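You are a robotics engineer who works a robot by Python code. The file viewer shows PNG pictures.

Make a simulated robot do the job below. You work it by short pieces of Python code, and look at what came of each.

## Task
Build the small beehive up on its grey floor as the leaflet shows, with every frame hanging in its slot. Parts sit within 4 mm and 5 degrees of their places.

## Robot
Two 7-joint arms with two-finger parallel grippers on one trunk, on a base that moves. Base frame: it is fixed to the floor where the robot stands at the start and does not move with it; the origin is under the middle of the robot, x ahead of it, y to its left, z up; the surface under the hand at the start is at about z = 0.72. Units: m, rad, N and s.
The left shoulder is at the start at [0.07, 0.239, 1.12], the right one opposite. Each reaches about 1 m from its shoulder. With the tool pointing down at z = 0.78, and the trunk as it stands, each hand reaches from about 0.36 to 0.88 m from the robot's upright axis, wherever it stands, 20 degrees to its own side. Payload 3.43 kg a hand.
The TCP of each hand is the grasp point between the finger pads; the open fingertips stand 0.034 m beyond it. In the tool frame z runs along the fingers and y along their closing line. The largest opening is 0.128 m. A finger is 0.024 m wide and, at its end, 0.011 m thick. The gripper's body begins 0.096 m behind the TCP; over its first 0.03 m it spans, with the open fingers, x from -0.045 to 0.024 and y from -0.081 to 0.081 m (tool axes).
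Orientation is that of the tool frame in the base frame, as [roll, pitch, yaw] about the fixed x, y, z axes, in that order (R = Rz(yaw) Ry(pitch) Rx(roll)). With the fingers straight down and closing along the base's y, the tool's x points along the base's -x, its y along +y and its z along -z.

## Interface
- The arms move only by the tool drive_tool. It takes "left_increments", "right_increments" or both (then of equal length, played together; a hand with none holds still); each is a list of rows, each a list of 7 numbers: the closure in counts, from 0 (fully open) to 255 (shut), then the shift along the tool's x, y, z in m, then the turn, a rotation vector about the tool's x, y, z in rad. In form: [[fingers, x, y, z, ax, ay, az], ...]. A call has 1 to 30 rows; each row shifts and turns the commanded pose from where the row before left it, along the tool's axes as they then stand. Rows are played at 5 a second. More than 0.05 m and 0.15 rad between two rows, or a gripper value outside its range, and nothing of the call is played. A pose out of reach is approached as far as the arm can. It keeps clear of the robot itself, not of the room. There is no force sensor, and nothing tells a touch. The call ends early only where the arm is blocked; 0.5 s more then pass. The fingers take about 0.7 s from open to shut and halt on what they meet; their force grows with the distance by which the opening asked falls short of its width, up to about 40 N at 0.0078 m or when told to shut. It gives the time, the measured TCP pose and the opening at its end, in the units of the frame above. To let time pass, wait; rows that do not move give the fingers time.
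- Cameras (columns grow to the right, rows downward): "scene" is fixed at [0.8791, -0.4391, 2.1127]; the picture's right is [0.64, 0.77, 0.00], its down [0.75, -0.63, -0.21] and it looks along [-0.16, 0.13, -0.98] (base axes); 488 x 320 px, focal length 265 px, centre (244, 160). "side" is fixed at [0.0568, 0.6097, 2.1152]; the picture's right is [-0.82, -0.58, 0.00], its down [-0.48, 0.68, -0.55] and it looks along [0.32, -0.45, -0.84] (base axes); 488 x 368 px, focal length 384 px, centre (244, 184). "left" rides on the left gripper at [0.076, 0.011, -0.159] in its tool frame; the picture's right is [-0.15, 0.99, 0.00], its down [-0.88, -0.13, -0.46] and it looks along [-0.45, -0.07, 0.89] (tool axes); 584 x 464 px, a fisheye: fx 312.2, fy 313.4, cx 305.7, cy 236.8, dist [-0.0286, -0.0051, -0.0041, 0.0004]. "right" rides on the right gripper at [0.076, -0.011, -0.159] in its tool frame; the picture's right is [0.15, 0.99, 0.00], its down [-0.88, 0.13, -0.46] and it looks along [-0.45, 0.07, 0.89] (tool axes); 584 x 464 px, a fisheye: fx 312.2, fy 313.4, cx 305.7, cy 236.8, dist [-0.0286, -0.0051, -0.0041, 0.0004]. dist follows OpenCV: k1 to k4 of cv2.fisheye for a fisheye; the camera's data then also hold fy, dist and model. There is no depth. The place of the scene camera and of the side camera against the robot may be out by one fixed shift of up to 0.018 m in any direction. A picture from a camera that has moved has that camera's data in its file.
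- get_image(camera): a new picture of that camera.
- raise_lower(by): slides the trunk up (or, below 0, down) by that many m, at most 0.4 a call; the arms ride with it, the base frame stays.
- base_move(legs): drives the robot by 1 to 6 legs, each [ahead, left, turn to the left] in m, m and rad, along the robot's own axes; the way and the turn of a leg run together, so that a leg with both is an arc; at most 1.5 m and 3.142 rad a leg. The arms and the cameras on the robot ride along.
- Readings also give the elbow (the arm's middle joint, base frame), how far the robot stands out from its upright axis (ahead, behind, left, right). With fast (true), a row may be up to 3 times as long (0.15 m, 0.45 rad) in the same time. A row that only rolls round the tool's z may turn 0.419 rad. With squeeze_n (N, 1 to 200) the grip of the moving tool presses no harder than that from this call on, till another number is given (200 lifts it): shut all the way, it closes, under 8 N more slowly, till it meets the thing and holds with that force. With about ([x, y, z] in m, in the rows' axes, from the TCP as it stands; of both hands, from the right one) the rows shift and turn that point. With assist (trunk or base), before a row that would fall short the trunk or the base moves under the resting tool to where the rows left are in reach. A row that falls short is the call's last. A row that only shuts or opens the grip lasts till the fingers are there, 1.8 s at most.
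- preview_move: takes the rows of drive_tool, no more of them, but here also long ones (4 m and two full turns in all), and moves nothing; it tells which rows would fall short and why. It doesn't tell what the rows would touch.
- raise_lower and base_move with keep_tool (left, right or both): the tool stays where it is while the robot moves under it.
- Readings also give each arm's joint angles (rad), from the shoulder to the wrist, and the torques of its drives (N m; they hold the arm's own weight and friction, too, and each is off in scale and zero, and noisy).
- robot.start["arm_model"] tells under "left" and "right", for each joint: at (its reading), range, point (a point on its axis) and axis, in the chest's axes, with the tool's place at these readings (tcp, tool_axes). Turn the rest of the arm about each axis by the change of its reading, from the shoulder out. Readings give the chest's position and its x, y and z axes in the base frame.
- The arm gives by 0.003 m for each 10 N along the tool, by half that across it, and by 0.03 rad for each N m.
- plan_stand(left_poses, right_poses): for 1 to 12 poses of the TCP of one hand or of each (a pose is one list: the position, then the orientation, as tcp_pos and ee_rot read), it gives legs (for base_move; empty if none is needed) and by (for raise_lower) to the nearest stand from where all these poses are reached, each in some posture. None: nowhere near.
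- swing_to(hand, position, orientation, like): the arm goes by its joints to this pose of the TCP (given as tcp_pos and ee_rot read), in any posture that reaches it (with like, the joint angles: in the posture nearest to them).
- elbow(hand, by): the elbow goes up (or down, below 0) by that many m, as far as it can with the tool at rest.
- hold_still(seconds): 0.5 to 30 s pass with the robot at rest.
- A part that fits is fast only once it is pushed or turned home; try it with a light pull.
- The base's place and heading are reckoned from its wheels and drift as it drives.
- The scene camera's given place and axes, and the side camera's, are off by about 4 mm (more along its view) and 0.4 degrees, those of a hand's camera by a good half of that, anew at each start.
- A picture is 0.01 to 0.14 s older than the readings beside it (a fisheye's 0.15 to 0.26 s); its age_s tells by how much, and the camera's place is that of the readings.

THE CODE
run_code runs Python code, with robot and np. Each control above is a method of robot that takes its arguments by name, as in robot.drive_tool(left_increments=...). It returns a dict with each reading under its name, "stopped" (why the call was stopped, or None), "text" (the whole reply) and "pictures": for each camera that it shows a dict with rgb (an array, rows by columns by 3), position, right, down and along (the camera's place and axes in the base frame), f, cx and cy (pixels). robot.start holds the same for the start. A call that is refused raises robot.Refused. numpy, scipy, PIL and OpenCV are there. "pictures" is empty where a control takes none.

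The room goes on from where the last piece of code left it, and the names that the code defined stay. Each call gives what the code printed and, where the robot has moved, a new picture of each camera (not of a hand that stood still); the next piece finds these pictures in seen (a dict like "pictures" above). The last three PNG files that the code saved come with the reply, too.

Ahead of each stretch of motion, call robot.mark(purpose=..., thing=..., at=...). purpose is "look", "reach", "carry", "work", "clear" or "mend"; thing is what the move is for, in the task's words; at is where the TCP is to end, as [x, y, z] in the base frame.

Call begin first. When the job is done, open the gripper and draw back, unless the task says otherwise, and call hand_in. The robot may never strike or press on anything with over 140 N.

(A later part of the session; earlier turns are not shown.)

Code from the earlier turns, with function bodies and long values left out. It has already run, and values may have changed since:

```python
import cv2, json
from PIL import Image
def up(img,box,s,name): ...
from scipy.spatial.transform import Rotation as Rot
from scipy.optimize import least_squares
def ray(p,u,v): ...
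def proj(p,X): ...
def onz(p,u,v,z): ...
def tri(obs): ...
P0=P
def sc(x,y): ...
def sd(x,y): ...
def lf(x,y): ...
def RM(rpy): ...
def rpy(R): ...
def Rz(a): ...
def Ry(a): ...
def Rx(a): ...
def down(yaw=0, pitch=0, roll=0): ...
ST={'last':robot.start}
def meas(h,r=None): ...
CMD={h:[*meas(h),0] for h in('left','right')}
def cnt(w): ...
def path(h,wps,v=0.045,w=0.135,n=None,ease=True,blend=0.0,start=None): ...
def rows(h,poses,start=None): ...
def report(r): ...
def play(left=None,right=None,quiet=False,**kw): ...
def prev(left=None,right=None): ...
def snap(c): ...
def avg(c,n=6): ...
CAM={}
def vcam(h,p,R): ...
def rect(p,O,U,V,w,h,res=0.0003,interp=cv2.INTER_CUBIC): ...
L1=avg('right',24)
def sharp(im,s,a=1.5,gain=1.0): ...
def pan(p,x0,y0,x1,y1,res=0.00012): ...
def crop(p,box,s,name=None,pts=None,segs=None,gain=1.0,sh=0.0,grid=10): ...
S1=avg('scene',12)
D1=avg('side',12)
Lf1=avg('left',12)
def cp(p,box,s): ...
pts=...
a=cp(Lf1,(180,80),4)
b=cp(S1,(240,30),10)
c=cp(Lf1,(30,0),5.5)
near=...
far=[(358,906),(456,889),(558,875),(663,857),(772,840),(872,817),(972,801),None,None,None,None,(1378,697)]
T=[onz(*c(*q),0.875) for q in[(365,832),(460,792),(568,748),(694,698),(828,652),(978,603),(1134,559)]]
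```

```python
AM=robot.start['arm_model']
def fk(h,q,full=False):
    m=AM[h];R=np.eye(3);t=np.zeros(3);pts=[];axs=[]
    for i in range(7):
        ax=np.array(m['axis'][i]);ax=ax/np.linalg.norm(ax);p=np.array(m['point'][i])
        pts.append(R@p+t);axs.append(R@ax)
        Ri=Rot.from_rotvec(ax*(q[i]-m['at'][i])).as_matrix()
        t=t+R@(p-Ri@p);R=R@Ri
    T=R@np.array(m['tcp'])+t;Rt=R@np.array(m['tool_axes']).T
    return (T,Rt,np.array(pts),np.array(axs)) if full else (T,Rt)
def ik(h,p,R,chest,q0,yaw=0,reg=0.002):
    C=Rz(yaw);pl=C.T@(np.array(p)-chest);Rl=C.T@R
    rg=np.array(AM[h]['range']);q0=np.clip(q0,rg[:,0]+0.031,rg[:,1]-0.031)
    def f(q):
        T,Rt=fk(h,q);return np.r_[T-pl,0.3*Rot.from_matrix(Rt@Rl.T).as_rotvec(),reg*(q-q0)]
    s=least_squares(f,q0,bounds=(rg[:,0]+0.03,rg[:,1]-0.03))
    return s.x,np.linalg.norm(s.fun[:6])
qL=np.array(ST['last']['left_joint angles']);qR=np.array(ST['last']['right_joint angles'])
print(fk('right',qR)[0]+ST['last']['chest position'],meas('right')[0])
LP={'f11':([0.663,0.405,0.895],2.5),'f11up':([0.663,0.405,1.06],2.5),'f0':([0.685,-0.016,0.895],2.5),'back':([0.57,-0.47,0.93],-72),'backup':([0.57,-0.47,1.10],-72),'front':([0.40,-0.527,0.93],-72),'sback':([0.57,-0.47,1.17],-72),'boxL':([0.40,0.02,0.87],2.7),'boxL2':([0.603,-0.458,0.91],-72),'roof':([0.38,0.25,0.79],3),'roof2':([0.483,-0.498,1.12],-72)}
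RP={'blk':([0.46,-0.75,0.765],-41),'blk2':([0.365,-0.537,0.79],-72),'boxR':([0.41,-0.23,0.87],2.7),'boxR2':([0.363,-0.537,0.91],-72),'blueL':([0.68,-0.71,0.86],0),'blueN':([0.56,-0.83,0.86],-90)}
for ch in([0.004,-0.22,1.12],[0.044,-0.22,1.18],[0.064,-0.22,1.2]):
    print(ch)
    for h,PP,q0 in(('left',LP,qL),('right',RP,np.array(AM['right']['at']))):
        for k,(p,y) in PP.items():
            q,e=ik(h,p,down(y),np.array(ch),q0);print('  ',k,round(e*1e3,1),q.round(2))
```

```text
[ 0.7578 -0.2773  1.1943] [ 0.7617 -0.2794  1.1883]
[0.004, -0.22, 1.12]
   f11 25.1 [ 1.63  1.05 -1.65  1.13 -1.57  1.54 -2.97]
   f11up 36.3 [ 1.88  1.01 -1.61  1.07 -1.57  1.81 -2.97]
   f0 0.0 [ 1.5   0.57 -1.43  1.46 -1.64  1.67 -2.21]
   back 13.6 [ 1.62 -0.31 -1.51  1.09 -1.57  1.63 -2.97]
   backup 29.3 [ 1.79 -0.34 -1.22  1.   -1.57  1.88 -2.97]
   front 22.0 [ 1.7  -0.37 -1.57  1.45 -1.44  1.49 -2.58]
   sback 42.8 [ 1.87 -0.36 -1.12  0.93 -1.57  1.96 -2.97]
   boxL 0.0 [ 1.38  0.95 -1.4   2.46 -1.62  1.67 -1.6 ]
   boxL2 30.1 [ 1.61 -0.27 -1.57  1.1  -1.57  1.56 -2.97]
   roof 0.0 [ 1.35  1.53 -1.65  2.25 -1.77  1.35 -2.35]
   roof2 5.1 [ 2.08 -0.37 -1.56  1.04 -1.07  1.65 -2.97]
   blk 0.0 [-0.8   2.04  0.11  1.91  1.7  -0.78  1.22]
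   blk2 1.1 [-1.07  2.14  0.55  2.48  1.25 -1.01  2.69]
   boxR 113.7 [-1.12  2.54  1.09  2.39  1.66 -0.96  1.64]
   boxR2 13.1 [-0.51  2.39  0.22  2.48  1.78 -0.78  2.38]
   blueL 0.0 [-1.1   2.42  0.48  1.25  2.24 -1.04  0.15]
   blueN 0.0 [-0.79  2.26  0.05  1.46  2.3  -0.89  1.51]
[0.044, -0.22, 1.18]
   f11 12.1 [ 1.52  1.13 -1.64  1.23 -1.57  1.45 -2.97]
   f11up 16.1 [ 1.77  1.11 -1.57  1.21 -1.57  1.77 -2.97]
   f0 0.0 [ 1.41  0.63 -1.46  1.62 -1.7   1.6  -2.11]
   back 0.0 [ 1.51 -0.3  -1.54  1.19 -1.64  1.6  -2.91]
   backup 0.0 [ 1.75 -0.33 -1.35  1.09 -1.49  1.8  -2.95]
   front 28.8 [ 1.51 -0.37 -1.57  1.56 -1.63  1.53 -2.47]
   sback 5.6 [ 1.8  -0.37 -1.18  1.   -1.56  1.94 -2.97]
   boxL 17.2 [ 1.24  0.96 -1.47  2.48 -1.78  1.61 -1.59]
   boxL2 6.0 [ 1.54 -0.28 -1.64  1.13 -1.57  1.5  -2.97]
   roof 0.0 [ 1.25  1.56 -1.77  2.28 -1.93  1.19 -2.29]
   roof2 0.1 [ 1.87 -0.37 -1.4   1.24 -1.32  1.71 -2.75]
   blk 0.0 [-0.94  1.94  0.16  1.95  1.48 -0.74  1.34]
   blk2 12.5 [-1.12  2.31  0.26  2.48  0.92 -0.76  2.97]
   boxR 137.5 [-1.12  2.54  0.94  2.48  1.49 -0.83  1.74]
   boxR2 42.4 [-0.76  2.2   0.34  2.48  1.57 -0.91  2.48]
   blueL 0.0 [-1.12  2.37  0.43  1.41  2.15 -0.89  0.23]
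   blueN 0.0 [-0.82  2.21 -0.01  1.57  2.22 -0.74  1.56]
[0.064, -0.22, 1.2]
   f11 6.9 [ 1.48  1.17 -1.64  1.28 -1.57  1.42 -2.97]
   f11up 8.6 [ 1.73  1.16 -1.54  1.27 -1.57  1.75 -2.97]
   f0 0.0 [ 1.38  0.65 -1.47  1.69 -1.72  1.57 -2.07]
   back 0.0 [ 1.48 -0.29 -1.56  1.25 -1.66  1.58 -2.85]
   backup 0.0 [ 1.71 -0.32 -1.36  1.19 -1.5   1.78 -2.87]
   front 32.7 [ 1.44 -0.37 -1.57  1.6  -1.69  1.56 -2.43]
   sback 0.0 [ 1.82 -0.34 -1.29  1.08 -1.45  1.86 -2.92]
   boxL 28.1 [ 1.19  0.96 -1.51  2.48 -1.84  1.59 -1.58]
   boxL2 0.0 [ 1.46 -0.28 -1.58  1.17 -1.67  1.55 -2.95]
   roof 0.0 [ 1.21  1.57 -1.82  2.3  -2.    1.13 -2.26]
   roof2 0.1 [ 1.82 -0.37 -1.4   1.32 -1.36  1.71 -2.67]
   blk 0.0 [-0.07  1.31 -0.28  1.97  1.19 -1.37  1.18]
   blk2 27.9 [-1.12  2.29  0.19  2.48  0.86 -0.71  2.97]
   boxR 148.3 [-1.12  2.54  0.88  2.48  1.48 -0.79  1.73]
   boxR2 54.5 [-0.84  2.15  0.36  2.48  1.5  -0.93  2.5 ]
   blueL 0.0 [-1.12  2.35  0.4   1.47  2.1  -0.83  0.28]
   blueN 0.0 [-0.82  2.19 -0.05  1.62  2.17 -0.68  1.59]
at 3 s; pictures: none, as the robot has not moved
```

```python
import time
def skew(a): return np.array([[0,-a[2],a[1]],[a[2],0,-a[0]],[-a[1],a[0],0]])
KM={}
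for h in AM:
    m=AM[h];ax=np.array(m['axis']);ax/=np.linalg.norm(ax,axis=1)[:,None]
    KM[h]=dict(ax=ax,pt=np.array(m['point']),K=np.array([skew(a) for a in ax]),at=np.array(m['at']),rg=np.array(m['range']),tcp=np.array(m['tcp']),Rt=Rot.from_matrix(np.array(m['tool_axes']).T).as_matrix())
def fkb(h,Q):
    m=KM[h];n=len(Q);R=np.tile(np.eye(3),(n,1,1));t=np.zeros((n,3));P_=np.zeros((n,7,3));A_=np.zeros((n,7,3))
    for i in range(7):
        p=m['pt'][i];P_[:,i]=R@p+t;A_[:,i]=R@m['ax'][i]
        d=(Q[:,i]-m['at'][i])[:,None,None];K=m['K'][i]
        Ri=np.eye(3)+np.sin(d)*K+(1-np.cos(d))*(K@K)
        t=t+np.einsum('nij,nj->ni',R,p-Ri@p);R=R@Ri
    return R@m['tcp']+t,R@m['Rt'],P_,A_
def ikb(h,pl,Rl,Q,it=40,center=0.0):
    rg=KM[h]['rg'];Q=Q.copy();mid=rg.mean(1);half=(rg[:,1]-rg[:,0])/2
    for k in range(it):
        T,Rt,P_,A_=fkb(h,Q)
        e=np.concatenate([pl-T,0.3*Rot.from_matrix(Rl@Rt.transpose(0,2,1)).as_rotvec()],1)
        J=np.concatenate([np.cross(A_,T[:,None]-P_),0.3*A_],2).transpose(0,2,1)
        Ji=J.transpose(0,2,1)@np.linalg.inv(J@J.transpose(0,2,1)+(3e-3 if k<it//2 else 1e-4)*np.eye(6))
        dq=(Ji@e[...,None])[...,0]
        if center and k<it-8:
            g=-center*(np.exp(-(rg[:,1]-Q)/0.2)-np.exp(-(Q-rg[:,0])/0.2))
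            dq+=g-(Ji@(J@g[...,None]))[...,0]
        dq/=np.maximum(1,np.abs(dq).max(1,keepdims=True)/0.5)
        Q=np.clip(Q+dq,rg[:,0],rg[:,1])
    T,Rt,P_,A_=fkb(h,Q)
    e=np.concatenate([pl-T,0.3*Rot.from_matrix(Rl@Rt.transpose(0,2,1)).as_rotvec()],1)
    return Q,np.linalg.norm(e,axis=1),P_
rng=np.random.default_rng(0)
def best(h,p,R,stand,n=40,flip=None):
    ch=np.array(stand[:3]);C=Rz(stand[3]);rg=KM[h]['rg']
    Q=rg[:,0]+(rg[:,1]-rg[:,0])*rng.uniform(0.1,0.9,(n,7))
    if flip: Q[:,5]=flip*np.abs(Q[:,5])
    Q,e,P_=ikb(h,C.T@(np.array(p)-ch),C.T@R,Q,50,0.3)
    mg=np.minimum(Q-rg[:,0],rg[:,1]-Q);mg[:,3]=np.minimum(mg[:,3],Q[:,3]-0.5);mg=mg.min(1)
    sc_=np.where(e<1e-3,mg,-1-e)
    if flip: sc_[Q[:,5]*flip<0]=-9
    i=sc_.argmax();return sc_[i],Q[i],C@P_[i,3]+ch
t0=time.time()
for st in([0.004,0,1.12,0],[0.004,-0.22,1.15,0],[0.03,-0.24,1.2,-0.1],[0.0,-0.2,1.2,-0.25]):
    print(st)
    for h,PP in(('left',LP),('right',RP)):
        for k,(p,y) in PP.items():
            s,q,el=best(h,p,down(y),st);print('  ',k,round(s,2),q.round(2),el.round(2))
print(time.time()-t0)
```

```text
[0.004, 0, 1.12, 0]
   f11 0.6 [ 1.81  0.88 -1.93  1.46  1.74 -1.41  0.59] [0.36 0.55 1.18]
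   f11up 0.38 [ 2.09  0.81 -1.99  1.35  1.92 -1.62  0.52] [0.35 0.53 1.27]
   f0 0.53 [ 1.68  0.13 -1.74  1.22  1.73 -1.46  1.12] [0.5  0.26 1.16]
   back -1.45 [ 1.83 -0.4  -2.57  0.03 -2.86 -1.5  -0.3 ] [0.45 0.06 1.2 ]
   backup -1.23 [ 1.93 -0.4  -1.43  0.66 -1.3   1.65 -2.96] [0.42 0.04 1.26]
   front -1.33 [ 2.01 -0.4  -1.98  0.89 -0.88  1.26  3.  ] [0.42 0.05 1.27]
   sback -1.28 [ 2.21 -0.34 -1.92  0.53 -0.62  1.6   3.  ] [0.39 0.07 1.35]
   boxL 0.26 [ 1.88  0.26 -1.94  2.25  1.63 -1.16  1.97] [0.48 0.32 1.24]
   boxL2 -1.23 [ 1.72 -0.4  -1.88  0.64 -1.19  1.41  3.  ] [0.45 0.04 1.17]
   roof 0.04 [ 1.15  0.99 -1.42  2.47  1.27 -1.62  1.51] [0.31 0.58 1.02]
   roof2 -1.44 [ 2.14 -0.4  -2.57  0.03 -2.86 -1.76 -0.25] [0.41 0.06 1.31]
   blk 0.68 [ 1.53  1.45 -1.89  1.28  1.67 -1.24  0.53] [ 0.15 -0.66  1.11]
   blk2 0.37 [-0.58  1.34  0.45  2.14 -1.8   1.56 -1.42] [ 0.05 -0.66  1.04]
   boxR 0.09 [-0.96  2.41  0.73  2.43 -1.55  0.98 -1.69] [ 0.36 -0.51  1.29]
   boxR2 0.33 [ 0.09  2.07 -0.45  2.18 -1.32  1.02 -1.48] [ 0.08 -0.62  1.31]
   blueL -1.0 [ 1.47  0.64  0.37  0.12 -0.31 -1.6  -0.68] [ 0.41 -0.5   1.12]
   blueN -0.33 [ 1.54  0.95 -1.81  0.17  1.83 -1.51  0.78] [ 0.34 -0.57  1.11]
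[0.004, -0.22, 1.15, 0]
   f11 0.48 [1.68 0.17 1.87 0.98 1.29 1.37 2.08] [0.49 0.12 1.19]
   f11up 0.38 [1.97 0.21 1.94 0.88 0.98 1.5  2.2 ] [0.45 0.14 1.3 ]
   f0 0.64 [ 1.71  0.55 -1.87  1.46 -1.42  1.36 -2.22] [0.45 0.22 1.2 ]
   back 0.07 [ 1.59 -0.33 -1.56  1.02  1.59 -1.59  0.09] [ 0.46 -0.15  1.16]
   backup 0.03 [ 1.97 -0.37 -1.66  0.85  2.   -1.64 -0.03] [ 0.43 -0.17  1.3 ]
   front -1.03 [ 1.67 -0.4  -1.62  1.36 -1.46  1.5  -2.61] [ 0.45 -0.18  1.19]
   sback -1.02 [ 2.06 -0.4  -1.63  0.66  2.06 -1.76 -0.14] [ 0.41 -0.18  1.33]
   boxL 0.07 [-1.    2.42  0.66  2.45  1.47 -0.93  1.61] [0.37 0.29 1.31]
   boxL2 0.07 [ 1.54 -0.33 -1.54  0.91  1.52 -1.59 -0.01] [ 0.46 -0.15  1.14]
   roof 0.29 [ 1.81 -0.09  2.22  2.23  1.77  0.93  1.07] [0.49 0.01 1.23]
   roof2 0.02 [ 2.06 -0.38 -1.62  1.06  2.08 -1.6   0.18] [ 0.41 -0.17  1.33]
   blk 0.63 [ 0.75  1.38 -1.05  1.88 -1.79  1.35 -1.94] [ 0.16 -0.87  1.08]
   blk2 0.06 [ 0.79  1.17 -1.12  2.46 -1.96  1.61 -0.67] [ 0.22 -0.84  1.03]
   boxR 0.31 [ 1.83  0.23 -1.99  2.2  -1.57  1.14 -1.27] [ 0.48 -0.53  1.25]
   boxR2 -1.01 [ 1.34  1.23 -1.32  2.51 -1.59  1.65 -0.59] [ 0.24 -0.85  1.12]
   blueL 0.65 [ 1.64  0.92 -1.87  1.24  1.69 -1.36  0.31] [ 0.36 -0.78  1.16]
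   blueN 0.64 [ 1.69  1.26 -1.89  1.46 -1.51  1.37 -1.39] [ 0.23 -0.86  1.16]
[0.03, -0.24, 1.2, -0.1]
   f11 0.61 [1.6  0.28 1.83 1.11 1.43 1.34 1.91] [0.54 0.1  1.2 ]
   f11up 0.6 [1.98 0.3  1.93 1.1  0.99 1.36 2.02] [0.51 0.11 1.35]
   f0 0.67 [ 1.66  0.77 -1.9   1.66  1.61 -1.3   1.02] [0.47 0.23 1.22]
   back 0.28 [ 1.5  -0.13 -1.57  1.32  1.5  -1.56  0.29] [ 0.53 -0.13  1.17]
   backup 0.26 [ 1.89 -0.14 -1.66  1.25  1.92 -1.55  0.22] [ 0.51 -0.14  1.33]
   front 0.1 [ 1.49 -0.3  -1.6   1.57  1.5  -1.57  0.71] [ 0.5  -0.2   1.17]
   sback 0.24 [ 2.03 -0.16 -1.68  1.16  2.05 -1.6   0.14] [ 0.48 -0.14  1.38]
   boxL -1.02 [ 0.99  1.15 -1.28  2.51  1.25 -1.63  1.51] [0.33 0.35 1.1 ]
   boxL2 0.29 [ 1.49 -0.11 -1.61  1.24  1.5  -1.52  0.19] [ 0.53 -0.13  1.16]
   roof 0.29 [1.59 0.07 2.17 2.23 1.95 1.09 0.91] [0.55 0.01 1.19]
   roof2 0.21 [ 1.93 -0.2  -1.57  1.4  -1.21  1.56 -2.71] [ 0.49 -0.16  1.35]
   blk 0.64 [ 0.77  1.22 -1.13  1.87 -1.91  1.35 -1.9 ] [ 0.16 -0.89  1.09]
   blk2 0.1 [ 0.82  1.01 -1.3   2.41 -2.11  1.6  -0.64] [ 0.23 -0.85  1.03]
   boxR 0.38 [ 1.67  0.08 -1.96  2.14 -1.69  1.19 -1.23] [ 0.5  -0.53  1.23]
   boxR2 -1.01 [ 1.24  1.05 -1.4   2.51  1.39 -1.64  2.63] [ 0.27 -0.86  1.13]
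   blueL 0.7 [ 1.53  0.79 -1.81  1.27  1.63 -1.31  0.37] [ 0.36 -0.8   1.18]
   blueN 0.71 [ 1.56  1.14 -1.86  1.5   1.59 -1.28  1.82] [ 0.24 -0.88  1.19]
[0.0, -0.2, 1.2, -0.25]
   f11 0.69 [ 1.64  0.37  1.87  1.21 -1.76 -1.29 -1.25] [0.54 0.1  1.22]
   f11up 0.68 [2.03 0.38 1.89 1.19 0.97 1.32 2.01] [0.51 0.11 1.36]
   f0 0.69 [ 1.65  0.88 -1.88  1.67 -1.54  1.32 -2.08] [0.49 0.25 1.21]
   back 0.37 [ 1.5  -0.04 -1.56  1.25  1.5  -1.56  0.28] [ 0.52 -0.14  1.17]
   backup 0.35 [ 1.82 -0.05 -1.6   1.18  1.82 -1.63  0.23] [ 0.51 -0.14  1.31]
   front 0.19 [ 1.56 -0.21 -1.66  1.48  1.57 -1.49  0.69] [ 0.49 -0.2   1.19]
   sback 0.32 [ 1.96 -0.08 -1.65  1.08  1.97 -1.67  0.15] [ 0.49 -0.15  1.36]
   boxL -1.03 [ 0.86  1.2  -1.14  2.51 -1.9   1.65 -1.54] [0.36 0.36 1.09]
   boxL2 0.38 [ 1.47 -0.02 -1.57  1.16  1.48 -1.54  0.18] [ 0.53 -0.13  1.16]
   roof 0.23 [1.47 0.1  2.1  2.28 2.   1.26 0.97] [ 0.55 -0.02  1.14]
   roof2 0.29 [ 1.9  -0.11 -1.59  1.32 -1.24  1.6  -2.71] [ 0.49 -0.16  1.34]
   blk 0.8 [ 1.33  1.   -1.76  1.61  1.42 -1.18  1.12] [ 0.16 -0.84  1.13]
   blk2 0.3 [ 1.    0.89 -1.41  2.21 -2.02  1.55 -0.84] [ 0.17 -0.81  1.05]
   boxR 0.5 [ 1.51  0.1  -1.79  2.02 -1.72  1.39 -1.5 ] [ 0.42 -0.56  1.17]
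   boxR2 0.19 [ 1.38  0.93 -1.53  2.33 -1.72  1.57 -0.74] [ 0.19 -0.83  1.15]
   blueL 0.29 [ 1.48  0.46 -1.73  0.79  1.65 -1.37  0.08] [ 0.35 -0.7   1.16]
   blueN 0.63 [ 1.54  0.83 -1.84  1.13  1.68 -1.3   1.61] [ 0.23 -0.81  1.18]
3.1506247520446777
at 3 s; pictures: none, as the robot has not moved
```

```python
LS={'f11':([0.663,0.405,0.895],2.5,1.2),'f11up':([0.663,0.405,1.06],2.5,1.2),'backup':([0.57,-0.47,1.10],-72,1.2),'front':([0.40,-0.527,0.93],-72,1.2),'sback':([0.57,-0.47,1.17],-72,1.2),'boxL':([0.40,0.02,0.87],2.7,1.25),'boxL2':([0.603,-0.458,0.91],-72,1.25),'roof':([0.38,0.25,0.79],3,1.2)}
RS={'blk2':([0.365,-0.537,0.79],-72,1.2),'boxR':([0.41,-0.23,0.87],2.7,1.25),'boxR2':([0.363,-0.537,0.93],-72,1.25),'blueL':([0.68,-0.71,0.86],0,1.2),'crownL':([0.68,-0.71,0.77],0,1.15),'blueN':([0.56,-0.83,0.86],-90,1.2),'blueF2':([0.363,-0.537,1.05],18+90,1.2),'blueL2':([0.447,-0.386,1.05],18,1.2)}
res=[]
for bx in(-0.05,-0.02,0.01):
  for by in(-0.17,-0.21,-0.25):
    for yw in(-0.1,-0.2,-0.3):
        sc_={}
        for h,PP in(('left',LS),('right',RS)):
            for k,(p,y,cz) in PP.items(): sc_[k]=round(best(h,p,down(y),[bx,by,cz,yw],n=14)[0],2)
        res.append((min(sc_.values()),bx,by,yw,sc_))
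res.sort(key=lambda r:-r[0])
for r_ in res[:8]: print(r_[:4],{k:float(v) for k,v in r_[4].items()})
```

```text
(np.float64(0.1), -0.02, -0.25, -0.2) {'f11': 0.39, 'f11up': 0.37, 'backup': 0.4, 'front': 0.26, 'sback': 0.37, 'boxL': 0.1, 'boxL2': 0.42, 'roof': 0.39, 'blk2': 0.3, 'boxR': 0.44, 'boxR2': 0.2, 'blueL': 0.37, 'crownL': 0.31, 'blueN': 0.66, 'blueF2': 0.2, 'blueL2': 0.5}
(np.float64(0.09), -0.02, -0.21, -0.2) {'f11': 0.55, 'f11up': 0.53, 'backup': 0.29, 'front': 0.17, 'sback': 0.26, 'boxL': 0.09, 'boxL2': 0.31, 'roof': 0.31, 'blk2': 0.32, 'boxR': 0.54, 'boxR2': 0.22, 'blueL': 0.26, 'crownL': 0.19, 'blueN': 0.63, 'blueF2': 0.22, 'blueL2': 0.47}
(np.float64(0.05), -0.02, -0.21, -0.1) {'f11': 0.47, 'f11up': 0.44, 'backup': 0.14, 'front': 0.05, 'sback': 0.1, 'boxL': 0.15, 'boxL2': 0.14, 'roof': 0.34, 'blk2': 0.25, 'boxR': 0.5, 'boxR2': 0.15, 'blueL': 0.43, 'crownL': 0.38, 'blueN': 0.72, 'blueF2': 0.15, 'blueL2': 0.39}
(np.float64(0.04), -0.02, -0.25, -0.3) {'f11': 0.46, 'f11up': 0.44, 'backup': 0.52, 'front': 0.37, 'sback': 0.42, 'boxL': 0.04, 'boxL2': 0.56, 'roof': 0.37, 'blk2': 0.37, 'boxR': 0.35, 'boxR2': 0.28, 'blueL': 0.15, 'crownL': 0.07, 'blueN': 0.63, 'blueF2': 0.28, 'blueL2': 0.58}
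(np.float64(0.04), 0.01, -0.21, -0.1) {'f11': 0.62, 'f11up': 0.51, 'backup': 0.17, 'front': 0.04, 'sback': 0.14, 'boxL': 0.07, 'boxL2': 0.18, 'roof': 0.27, 'blk2': 0.17, 'boxR': 0.42, 'boxR2': 0.07, 'blueL': 0.61, 'crownL': 0.57, 'blueN': 0.67, 'blueF2': 0.07, 'blueL2': 0.3}
(np.float64(0.04), 0.01, -0.25, -0.1) {'f11': 0.48, 'f11up': 0.46, 'backup': 0.28, 'front': 0.13, 'sback': 0.25, 'boxL': 0.07, 'boxL2': 0.3, 'roof': 0.35, 'blk2': 0.15, 'boxR': 0.49, 'boxR2': 0.04, 'blueL': 0.52, 'crownL': 0.65, 'blueN': 0.7, 'blueF2': 0.04, 'blueL2': 0.33}
(np.float64(0.03), -0.05, -0.21, -0.1) {'f11': 0.27, 'f11up': 0.24, 'backup': 0.09, 'front': 0.06, 'sback': 0.03, 'boxL': 0.23, 'boxL2': 0.07, 'roof': 0.41, 'blk2': 0.34, 'boxR': 0.58, 'boxR2': 0.24, 'blueL': 0.2, 'crownL': 0.13, 'blueN': 0.59, 'blueF2': 0.24, 'blueL2': 0.49}
(np.float64(0.03), -0.02, -0.25, -0.1) {'f11': 0.3, 'f11up': 0.27, 'backup': 0.26, 'front': 0.15, 'sback': 0.22, 'boxL': 0.15, 'boxL2': 0.03, 'roof': 0.42, 'blk2': 0.23, 'boxR': 0.54, 'boxR2': 0.13, 'blueL': 0.52, 'crownL': 0.48, 'blueN': 0.68, 'blueF2': 0.13, 'blueL2': 0.42}
at 3 s; pictures: none, as the robot has not moved
```

```python
PICS={'R0':P0['right'],'L0':Lf1,'S0':S1,'D0':D1,'Rleaf':L1}
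robot.mark(purpose='reach',thing='entrance block',at=[0.46,-0.75,0.90])
r=robot.base_move(legs=[[0.0,-0.238,-0.18]]);ST['last']=r
def sync(hs=('left','right')):
    for h in hs: CMD[h]=[*meas(h),CMD[h][2]]
sync();report(r);print(r['text'])
PICS['L1']=avg('left',10);PICS['R1']=avg('right',10);PICS['S1']=avg('scene',8);PICS['D1']=avg('side',8)
```

```text
left p [ 0.5741 -0.2585  1.0792] err mm [0. 0. 0.] rot err deg [0. 0. 0.] w 0.128 q [1.745, 0.387, -1.283, 1.637, -1.379, 1.908, -1.836] tq [24.92, 0.17, 11.26, -0.71, 0.24, 0.24, -0.28]
right p [ 0.6804 -0.6387  1.1885] err mm [0. 0. 0.] rot err deg [0. 0. 0.] w 0.1282 q [-0.689, 2.436, 0.826, 1.782, 1.29, -0.787, 1.19] tq [19.31, 8.92, 7.32, -4.48, -0.85, 0.22, 0.12]
t 5.9 stopped None chest [-0.0154, -0.2302, 1.1202] base [-0.0219, -0.2281, -0.177]
t: 5.9
left_tcp_pos: [0.5741, -0.2585, 1.0792]
left_ee_rot: [3.14, -0.001, 2.964]
left_grip_width: 0.128
left_joint angles: [1.745, 0.387, -1.283, 1.637, -1.379, 1.908, -1.836]
left_joint torques: [24.92, 0.17, 11.26, -0.71, 0.24, 0.24, -0.28]
left_elbow: [0.5096, 0.0555, 1.201]
right_tcp_pos: [0.6804, -0.6387, 1.1885]
right_ee_rot: [3.138, 0.961, 2.996]
right_grip_width: 0.1282
right_joint angles: [-0.689, 2.436, 0.826, 1.782, 1.29, -0.787, 1.19]
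right_joint torques: [19.31, 8.92, 7.32, -4.48, -0.85, 0.22, 0.12]
right_elbow: [0.1907, -0.7724, 1.3668]
trunk travel left (down, up): [-0.601, 0.339]
robot x, y, heading: [-0.0219, -0.2281, -0.177]
stands out: [0.8, 0.299, 0.449, 0.588]
chest position: [-0.0154, -0.2302, 1.1202]
chest axes: [[0.9842, -0.177, -0.0043], [0.177, 0.9842, 0.0004], [0.0042, -0.0011, 1.0]]
at 6 s; pictures: scene, right, left, side
```

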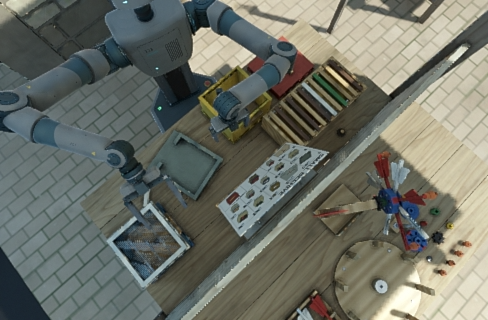

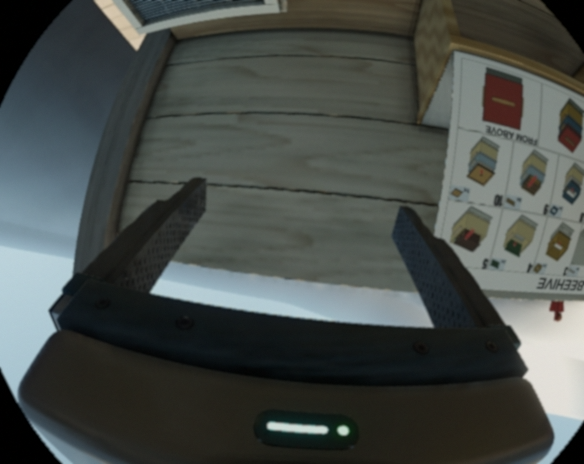

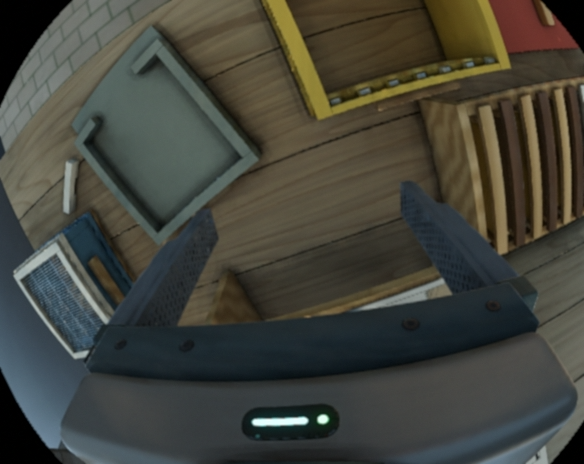

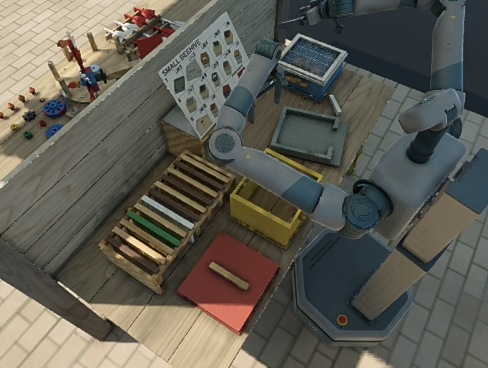

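```python
pp=dict(PICS['R1']);pp['rgb']=sharp(pp['rgb'],1.2,1.2,1.5)
Image.fromarray(pan(pp,850,180,1500,1150,0.00022)).save('a.png')
def stand(r=None):
    r=r or ST['last'];return [*r['chest position'],r['robot x, y, heading'][2]]
def toW(pl,Rl,st): C=Rz(st[3]);return pl@C.T+st[:3],C@Rl
def swingsim(h,q1,st=None):
    st=st or stand();q0=np.array(ST['last'][h+'_joint angles'])
    Q=q0+np.linspace(0,1,9)[:,None]*(q1-q0);T,Rt,P_,_=fkb(h,Q);Tw,Rw=toW(T,Rt,st)
    for t,R_,e in zip(Tw,Rw,toW(P_[:,3],Rt,st)[0]): print(t.round(3),'z',R_[:,2].round(2),'elb',e.round(2))
def iknear(h,p,R,q0,st=None,center=0.0):
    st=st or stand();C=Rz(st[3]);Q,e,P_=ikb(h,C.T@(np.array(p)-st[:3]),C.T@R,np.array([q0],float),50,center);return Q[0],e[0]
for like in([1.2,1.1,-1.6,1.7,1.5,-1.3,1.2],[0.6,1.4,-1.0,1.7,1.5,-1.3,1.2],ST['last']['right_joint angles']):
    q,e=iknear('right',[0.45,-0.745,0.95],down(-41),like);print(q.round(2),e);swingsim('right',q)
```

```text
[ 1.61  1.14 -1.45  1.84  1.63 -1.72  1.24] 2.5595135172735196e-16
[ 0.677 -0.636  1.195] z [ 0.82 -0.12 -0.57] elb [ 0.19 -0.77  1.37]
[ 0.588 -0.814  1.23 ] z [ 0.73 -0.38 -0.56] elb [ 0.09 -0.81  1.38]
[ 0.478 -0.938  1.211] z [ 0.6  -0.5  -0.63] elb [-0.   -0.84  1.34]
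[ 0.391 -0.999  1.141] z [ 0.48 -0.47 -0.74] elb [-0.06 -0.87  1.28]
[ 0.353 -0.999  1.051] z [ 0.4  -0.32 -0.86] elb [-0.08 -0.89  1.21]
[ 0.362 -0.952  0.974] z [ 0.34 -0.13 -0.93] elb [-0.05 -0.9   1.14]
[ 0.395 -0.878  0.931] z [ 0.25  0.03 -0.97] elb [ 0.   -0.91  1.1 ]
[ 0.429 -0.803  0.926] z [ 0.13  0.08 -0.99] elb [ 0.08 -0.9   1.1 ]
[ 0.45  -0.745  0.95 ] z [-0. -0. -1.] elb [ 0.15 -0.88  1.13]
[ 1.15  1.04 -0.81  1.84  1.47 -2.01  1.23] 1.148223820580534e-06
[ 0.677 -0.636  1.195] z [ 0.82 -0.12 -0.57] elb [ 0.19 -0.77  1.37]
[ 0.596 -0.801  1.226] z [ 0.74 -0.37 -0.57] elb [ 0.1  -0.82  1.37]
[ 0.497 -0.92   1.21 ] z [ 0.6  -0.49 -0.63] elb [ 0.02 -0.85  1.33]
[ 0.413 -0.983  1.152] z [ 0.47 -0.49 -0.74] elb [-0.03 -0.88  1.27]
[ 0.366 -0.993  1.072] z [ 0.37 -0.37 -0.85] elb [-0.05 -0.89  1.2 ]
[ 0.36  -0.96   0.997] z [ 0.29 -0.21 -0.93] elb [-0.04 -0.9   1.13]
[ 0.382 -0.897  0.948] z [ 0.21 -0.05 -0.98] elb [ 0.01 -0.9   1.07]
[ 0.417 -0.82   0.933] z [ 0.1   0.03 -0.99] elb [ 0.09 -0.89  1.04]
[ 0.45  -0.745  0.95 ] z [ 0.  0. -1.] elb [ 0.17 -0.87  1.05]
[-0.76  2.19  0.58  1.84  1.94 -1.21  1.13] 7.234835565047318e-17
[ 0.677 -0.636  1.195] z [ 0.82 -0.12 -0.57] elb [ 0.19 -0.77  1.37]
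[ 0.659 -0.663  1.159] z [ 0.74 -0.15 -0.65] elb [ 0.19 -0.78  1.36]
[ 0.637 -0.687  1.123] z [ 0.66 -0.17 -0.73] elb [ 0.18 -0.79  1.35]
[ 0.611 -0.706  1.088] z [ 0.56 -0.18 -0.81] elb [ 0.18 -0.8   1.34]
[ 0.583 -0.722  1.055] z [ 0.46 -0.17 -0.87] elb [ 0.17 -0.81  1.33]
[ 0.552 -0.733  1.024] z [ 0.35 -0.15 -0.93] elb [ 0.17 -0.82  1.32]
[ 0.519 -0.741  0.996] z [ 0.23 -0.11 -0.97] elb [ 0.16 -0.83  1.31]
[ 0.485 -0.745  0.971] z [ 0.12 -0.06 -0.99] elb [ 0.15 -0.84  1.3 ]
[ 0.45  -0.745  0.95 ] z [ 0.  0. -1.] elb [ 0.15 -0.84  1.29]
at 6 s; pictures: a.png
```

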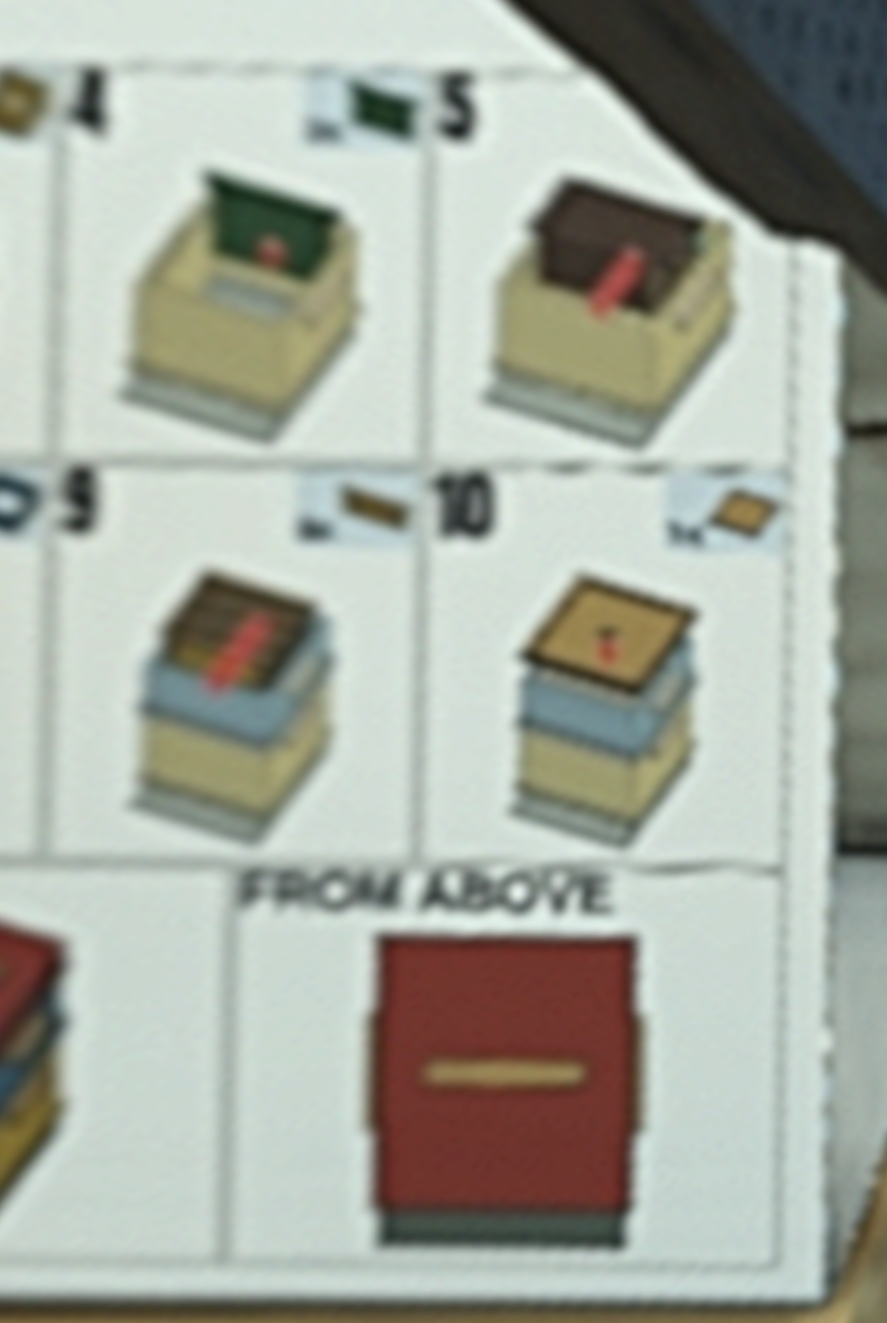

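```python
seqR=[([0.45,-0.745,0.95],down(-41),0),([0.46,-0.75,0.765],down(-41),0),([0.46,-0.75,0.83],down(-41),0),([0.365,-0.537,0.83],down(-72),0),([0.365,-0.537,0.79],down(-72),0),([0.365,-0.537,0.96],down(-72),0),([0.41,-0.23,0.97],down(2.7),0),([0.41,-0.23,0.87],down(2.7),0),([0.41,-0.23,0.95],down(2.7),0),([0.363,-0.537,0.95],down(-72),0),([0.363,-0.537,0.91],down(-72),0)]
seqR=[(np.array(p),R,g) for p,R,g in seqR]
r=prev(right=seqR)
print(r.keys())
seqL=[([0.40,0.02,0.98],down(2.7),0),([0.40,0.02,0.87],down(2.7),0),([0.40,0.02,0.95],down(2.7),0),([0.603,-0.458,0.95],down(-72),0),([0.603,-0.458,0.91],down(-72),0),([0.603,-0.458,1.06],down(-72),0),([0.67,0.29,1.06],down(2.5),0),([0.67,0.29,0.89],down(2.5),0)]
seqL=[(np.array(p),R,g) for p,R,g in seqL]
r=prev(left=seqL)
```

```text
right hand would fall short: row 7, 8, 9, 10 (row 7: joint 1, 2 at its end (1 is at the shoulder); short by 0.192 m and 0.803 rad; another posture of the arm reaches the last pose; with assist the robot looks for a place from which the rows are in reach)
dict_keys(['stopped', 'text', 'right hand would fall short', 'pictures'])
left hand would fall short: row 2, 4, 5, 6 (row 2: joint 4 at its end (1 is at the shoulder); short by 0.024 m and 0.0 rad; another posture of the arm reaches the last pose; with assist the robot looks for a place from which the rows are in reach)
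at 6 s; pictures: scene, side
```

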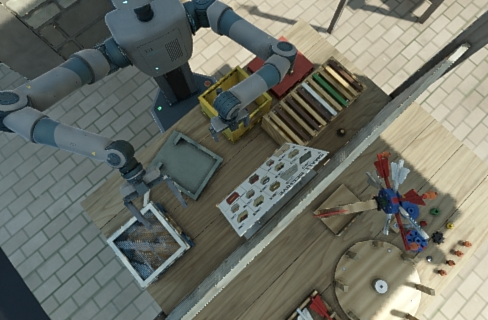

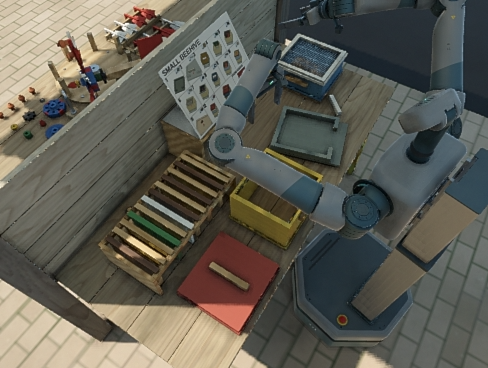

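```python
def swing(h,p,R,like):
    r=robot.swing_to(hand=h,position=list(map(float,p)),orientation=list(map(float,rpy(R))),like=list(map(float,like)));ST['last']=r
    CMD[h]=[np.array(p,float),R,CMD[h][2]];report(r);return r
tg=[0.44,-0.735,0.99]
q,e=iknear('right',tg,down(-41),[1.6,1.05,-1.7,1.8,1.6,-1.5,1.2]);print(q,e)
robot.mark(purpose='reach',thing='entrance block',at=[0.46,-0.75,0.765])
try:
    r=swing('right',tg,down(-41),q)
    PICS['R2']=avg('right',10)
except robot.Refused as ex: print('refused',ex)
```

```text
[ 1.8175  1.1415 -1.6127  1.8612  1.7256 -1.7177  1.2676] 1.8987378123801745e-16
left p [ 0.5739 -0.2588  1.0784] err mm [-0.2 -0.3 -0.8] rot err deg [0. 0. 0.] w 0.128 q [1.752, 0.389, -1.288, 1.634, -1.374, 1.906, -1.84] tq [24.62, -0.41, 10.88, -1.11, 0.2, 0.39, -0.28]
right p [ 0.4407 -0.7346  0.9906] err mm [0.7 0.4 0.6] rot err deg [ 0.    0.23 -0.29] w 0.1282 q [1.775, 1.14, -1.534, 1.868, 1.719, -1.758, 1.286] tq [16.15, -2.26, 8.6, -0.4, -0.25, 0.05, 0.03]
t 13.2 stopped None chest [-0.0163, -0.2316, 1.1175] base [-0.0219, -0.228, -0.177]
at 13 s; pictures: scene, right, side
```

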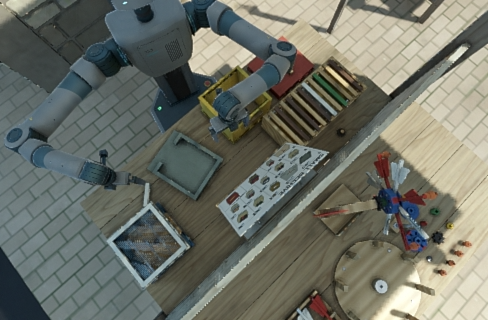

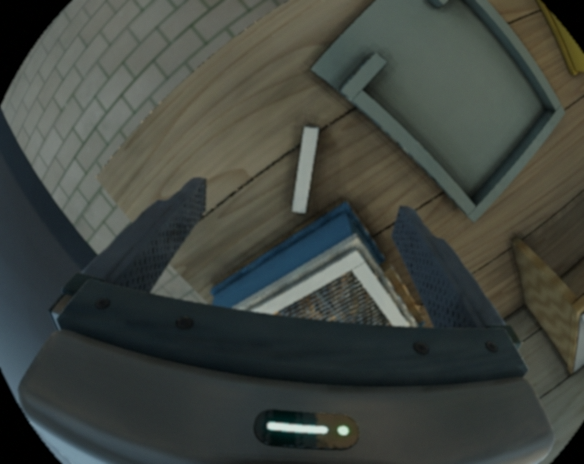

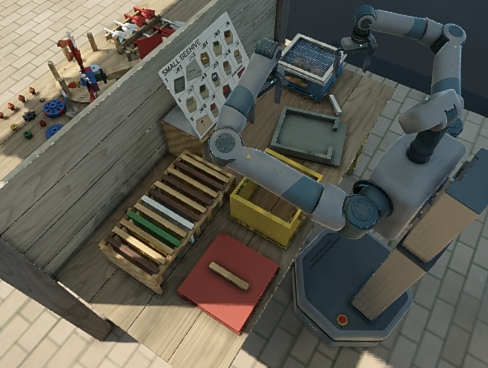

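```python
from scipy.ndimage import map_coordinates, gaussian_filter
PAR={};PRI={}
def setp(n,v,s=None): PAR[n]=float(v);PRI[n]=(float(v),s)
for c,(sp,sr) in dict(left=(0.002,0.0035),right=(0.002,0.0035),scene=(0.012,0.007),side=(0.012,0.007)).items():
    for i in range(6): setp(f'cam.{c}.{i}',0,sp if i<3 else sr)
def newepoch(e,sp=0.005,sr=0.01):
    for i in range(3): setp(f'ep{e}.{i}',0,sp if i<2 else sr)
newepoch(0)
META={}
def reg(name,cam,ep=1,w=0.128,pic=None):
    if pic is not None: PICS[name]=pic
    META[name]=dict(cam=cam,ep=ep,w=w)
    if cam in('left','right'):
        for i in range(6): setp(f'pic.{name}.{i}',0,0.0005 if i<3 else 0.0012)
    PICS[name]['g']=gaussian_filter(PICS[name]['rgb'].astype(np.float32),(0.5,0.5,0))
for n,c,e in(('R0','right',0),('L0','left',0),('S0','scene',1),('D0','side',1),('L1','left',1),('R2','right',1),('S1','scene',1),('D1','side',1)): reg(n,c,e)
def rv(v): return cv2.Rodrigues(np.array(v,float))[0]
def cam(name,V=None,pic=None,cname=None):
    V=V or PAR
    p=pic or PICS[name];c=cname or META[name]['cam']
    A=np.array([p['right'],p['down'],p['along']]).T;o=np.array(p['position'],float)
    d=np.array([V[f'cam.{c}.{i}'] for i in range(6)])
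    o=o+A@d[:3];A=A@rv(d[3:])
    if pic is None and c in('left','right'):
        d=np.array([V[f'pic.{name}.{i}'] for i in range(6)]);o=o+d[:3];A=rv(d[3:])@A
        e=META[name]['ep']
        if f'ep{e}.0' in V:
            C=Rz(V[f'ep{e}.2']);o=C@(o-[0,-0.1,0])+[V[f'ep{e}.0'],V[f'ep{e}.1']-0.1,0];A=C@A
    q=dict(p);q['position']=o;q['right'],q['down'],q['along']=A.T;return q
def rectE(hx,hy,z,cx=0,cy=0):
    C=[(cx-hx,cy-hy,z),(cx+hx,cy-hy,z),(cx+hx,cy+hy,z),(cx-hx,cy+hy,z)]
    return [(C[i],C[(i+1)%4]) for i in range(4)]
def ringB(hx,hy,tx,ty,z0,z1):
    return [((-hx,-hy,z0),(-hx+tx,hy,z1)),((hx-tx,-hy,z0),(hx,hy,z1)),((-hx,-hy,z0),(hx,-hy+ty,z1)),((-hx,hy-ty,z0),(hx,hy,z1))]
for n,v,s in(('L',0.264,0.005),('W',0.248,0.005),('t',0.018,0.002),('ts',0.009,0.002),('rimh',0.028,0.005),('land',0.042,0.005),('gap',0.124,0.005),('blkL',0.12,0.005),('blkW',0.018,0.002),('yH',0.16,0.01),('bH',0.10,0.01),('sk',0.007,0.003)): setp(n,v,s)
def g_floor(V):
    hx,hy,t,g=V['L']/2,V['W']/2,V['t'],V['gap']/2;z=-V['rimh'];xl=-hx-V['land']
    E=rectE(hx,hy,0)[:3]+rectE(hx-t,hy-t,0)[:3]
    for s in(1,-1): E+=[((-hx,s*g,0),(-hx,s*hy,0)),((-hx+t,s*g,0),(-hx+t,s*(hy-t),0)),((-hx,s*g,0),(-hx+t,s*g,0)),((xl,s*hy,z),(-hx,s*hy,z))]
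    E+=[((xl,-hy,z),(xl,hy,z))]
    B=ringB(hx,hy,t,t,z,0)[1:]+[((-hx,g,z),(-hx+t,hy,0)),((-hx,-hy,z),(-hx+t,-g,0)),((xl,-hy,z-0.018),(hx,hy,z))]
    return E,B
def g_blk(V):
    hx,hy=V['blkL']/2,V['blkW']/2;return rectE(hx,hy,0),[((-hx,-hy,-V['rimh']),(hx,hy,0))]
def g_box(V,H):
    hx,hy=V['L']/2,V['W']/2
    return rectE(hx,hy,0)+rectE(hx-V['t'],hy-V['ts'],0),ringB(hx,hy,V['t'],V['ts'],-H,0)
GEO=dict(floor=g_floor,blk=g_blk,ybox=lambda V:g_box(V,V['yH']),bbox=lambda V:g_box(V,V['bH']))
OBJ={}
def obj(name,kind,x,y,z,yaw,tilt=None,s=0.02):
    OBJ[name]=kind
    for k,v,sg in zip('xyzabc',(x,y,z,0,0,np.radians(yaw)),(s,s,s,tilt,tilt,0.1)): setp(f'{name}.{k}',v,sg)
def opose(name,V=None):
    V=V or PAR;a,b,c=V[name+'.a'],V[name+'.b'],V[name+'.c']
    return np.array([V[f'{name}.{k}'] for k in'xyz']),rv([0,0,c])@rv([a,b,0])
def oedges(name,V=None):
    V=V or PAR;p,R=opose(name,V);return np.array(GEO[OBJ[name]](V)[0],float)@R.T+p
def hidden(o,X,boxes):
    hid=np.zeros(len(X),bool)
    for p,R,lo,hi in boxes:
        ol=(o-p)@R;D=(X-o)@R;D=np.where(np.abs(D)<1e-9,1e-9,D)
        t0=(lo+0.0008-ol)/D;t1=(hi-0.0008-ol)/D
        tn=np.minimum(t0,t1).max(1);tf=np.maximum(t0,t1).min(1)
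        hid|=(tn<tf)&(tn<0.997)&(tf>0)
    return hid
def toolof(name):
    p=PICS[name];h=META[name]['cam'];A=np.array([p['right'],p['down'],p['along']]).T
    R=A@CAM[h][1].T;return p['position']-R@CAM[h][0],R
def boxesof(objs,name=None):
    B=[]
    for o in objs:
        p,R=opose(o);B+=[(p,R,np.array(lo,float),np.array(hi,float)) for lo,hi in GEO[OBJ[o]](PAR)[1]]
    if name and META[name]['cam'] in('left','right'):
        p,R=toolof(name);w=META[name]['w']/2
        for s in(1,-1):
            for z0,z1,th,xx in((-0.012,0.039,0.018,0.017),(-0.1,-0.012,0.034,0.02)):
                ys=sorted([s*(w-0.005),s*(w+th)]);B.append((p,R,np.array([-xx,ys[0],z0]),np.array([xx,ys[1],z1])))
    return B
def inview(name,uv):
    p=PICS[name];H,W_=p['rgb'].shape[:2];ok=(uv[:,0]>5)&(uv[:,0]<W_-6)&(uv[:,1]>5)&(uv[:,1]<H-6)
    c=META[name]['cam']
    if c=='right': ok&=(uv[:,1]<np.interp(uv[:,0],[0,80,150,300,430,520,584],[262,266,286,311,321,318,330]))&(np.hypot(uv[:,0]-305,uv[:,1]-237)<325)
    if c=='left': ok&=(uv[:,1]<np.interp(uv[:,0],[0,100,180,330,450,530,584],[330,318,319,311,289,270,262]))&(np.hypot(uv[:,0]-305,uv[:,1]-237)<325)
    return ok
def measure(name,objs,rad,occ=(),thr=3.0,skip=None):
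    c=cam(name);G=PICS[name]['g'];B=boxesof(list(objs)+list(occ),name);out=[]
    for o in objs:
        for i,(A,Bq) in enumerate(oedges(o)):
            if skip and skip(name,o,i): continue
            uvs=proj(c,A+np.linspace(0,1,8)[:,None]*(Bq-A));ln=np.linalg.norm(np.diff(uvs,axis=0),axis=1).sum()
            if ln<5: continue
            m=min(0.3,2.5/ln);t=np.linspace(m,1-m,int(np.clip(ln/2.5,3,60)));X=A+t[:,None]*(Bq-A)
            uv=proj(c,X);d=proj(c,X+1e-3*(Bq-A))-uv;d/=np.linalg.norm(d,axis=1)[:,None];nn=np.c_[-d[:,1],d[:,0]]
            ok=inview(name,uv)&~hidden(c['position'],X,B)
            if ok.sum()<3: continue
            t,uv,nn=t[ok],uv[ok],nn[ok];s=np.arange(-rad-0.75,rad+0.76,0.25)
            Q=uv[:,None]+s[None,:,None]*nn[:,None]
            I=np.stack([map_coordinates(G[...,k],[Q[...,1],Q[...,0]],order=1,mode='nearest') for k in range(3)],-1)
            g=np.linalg.norm(I[:,4:]-I[:,:-4],axis=2)/np.sqrt(3);g=gaussian_filter(g,(0.8,1.0),mode='nearest');s2=s[2:-2]
            pk=np.zeros_like(g,bool);pk[:,1:-1]=(g[:,1:-1]>=g[:,:-2])&(g[:,1:-1]>g[:,2:])
            k=(g*pk*np.exp(-0.5*(s2/(0.8*rad))**2)).argmax(1);ii=np.arange(len(k));good=pk[ii,k]&(g[ii,k]>thr)
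            k=np.clip(k,1,len(s2)-2);a_,b_,c_=g[ii,k-1],g[ii,k],g[ii,k+1]
            off=s2[k]+0.25*0.5*(a_-c_)/np.minimum(a_-2*b_+c_,-1e-6)
            if good.sum()<3: continue
            out.append((name,o,i,t[good],(uv+off[:,None]*nn)[good],nn[good]))
    return out
def solve(M,free,sig=0.3):
    names=[n for n in PAR if PRI[n][1] and any(n==f or (f.endswith('.') and n.startswith(f)) for f in free)]
    sg=np.array([PRI[n][1] for n in names]);mu=np.array([PRI[n][0] for n in names])
    pics=sorted({m[0] for m in M});objs=sorted({m[1] for m in M})
    G={}
    for m in M: G.setdefault((m[0],m[1]),[]).append(m)
    G={k:(np.concatenate([np.full(len(m[3]),m[2]) for m in v]),np.concatenate([m[3] for m in v]),np.concatenate([m[4] for m in v]),np.concatenate([m[5] for m in v]),np.concatenate([np.full(len(m[3]),min(1,np.sqrt(min(4,1+len(m[3])/10)/len(m[3])))) for m in v])) for k,v in G.items()}
    wt=np.concatenate([v[4] for v in G.values()])/sig
    def res(x):
        V=dict(PAR);V.update(zip(names,mu+x*sg));C={n:cam(n,V) for n in pics};E={o:oedges(o,V) for o in objs};r=[]
        for (n,o),(i,t,uv,nn,_) in G.items():
            X=E[o][i,0]+t[:,None]*(E[o][i,1]-E[o][i,0]);r.append(((proj(C[n],X)-uv)*nn).sum(1))
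        return np.concatenate(r)
    x=(np.array([PAR[n] for n in names])-mu)/sg
    r=res(x);J=np.array([(res(x+1e-3*e)-r)/1e-3 for e in np.eye(len(x))]).T
    for k,cs in enumerate((3,2,1.2,0.8,0.6,0.5,0.5,0.5)):
        w=wt/np.sqrt(1+(r/cs)**2);Jw=J*w[:,None];H=Jw.T@Jw+np.eye(len(x))
        x=x-np.linalg.solve(H,Jw.T@(w*r)+x);r=res(x)
    PAR.update(zip(names,map(float,mu+x*sg)));SD.update(zip(names,np.sqrt(np.diag(np.linalg.inv(H)))*sg))
    k=0;o={}
    for key,v in G.items(): n=len(v[0]);o[key]=(n,round(float(np.median(np.abs(r[k:k+n]))),2));k+=n
    return o
SD={}
def fit(views,free,rads=(4,2.5,1.5),occ=None,skip=None,verbose=True):
    for rad in rads:
        M=[]
        for n,objs in views.items(): M+=measure(n,objs,rad if META[n]['cam'] in('left','right') else min(rad,2),(occ or {}).get(n,()),skip=skip)
        o=solve(M,free)
    if verbose: print(o)
    return M
def show(*pre):
    for f in pre:
        ns=[n for n in PAR if (n==f or (f.endswith('.') and n.startswith(f))) and PRI[n][1]]
        print(' '.join(f"{n}={np.degrees(PAR[n]):.2f}({np.degrees(SD.get(n,0)):.2f})" if (n[-2:] in('.a','.b','.c','.3','.4','.5') or (n.startswith('ep') and n[-1]=='2')) else f"{n}={PAR[n]*1e3:.1f}({SD.get(n,0)*1e3:.1f})" for n in ns))
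def ov(name,objs,box,s,fn=None,gain=1.3,**k):
    return crop(cam(name),box,s,fn,segs=[e for o in objs for e in oedges(o)],gain=gain,grid=20,**k)
obj('floor','floor',0.4835,-0.4982,0.778,18.05)
obj('blk','blk',0.459,-0.752,0.752,-41)
obj('y0','ybox',0.403,-0.108,0.885,92.9)
ims=[ov(n,['floor','blk','y0'],(0,0,584,330),1.4) for n in('R0','L0','L1','R2')]
Image.fromarray(np.vstack([np.hstack(ims[:2]),np.hstack(ims[2:])])).save('a.png')
```

```text
at 13 s; pictures: a.png
```

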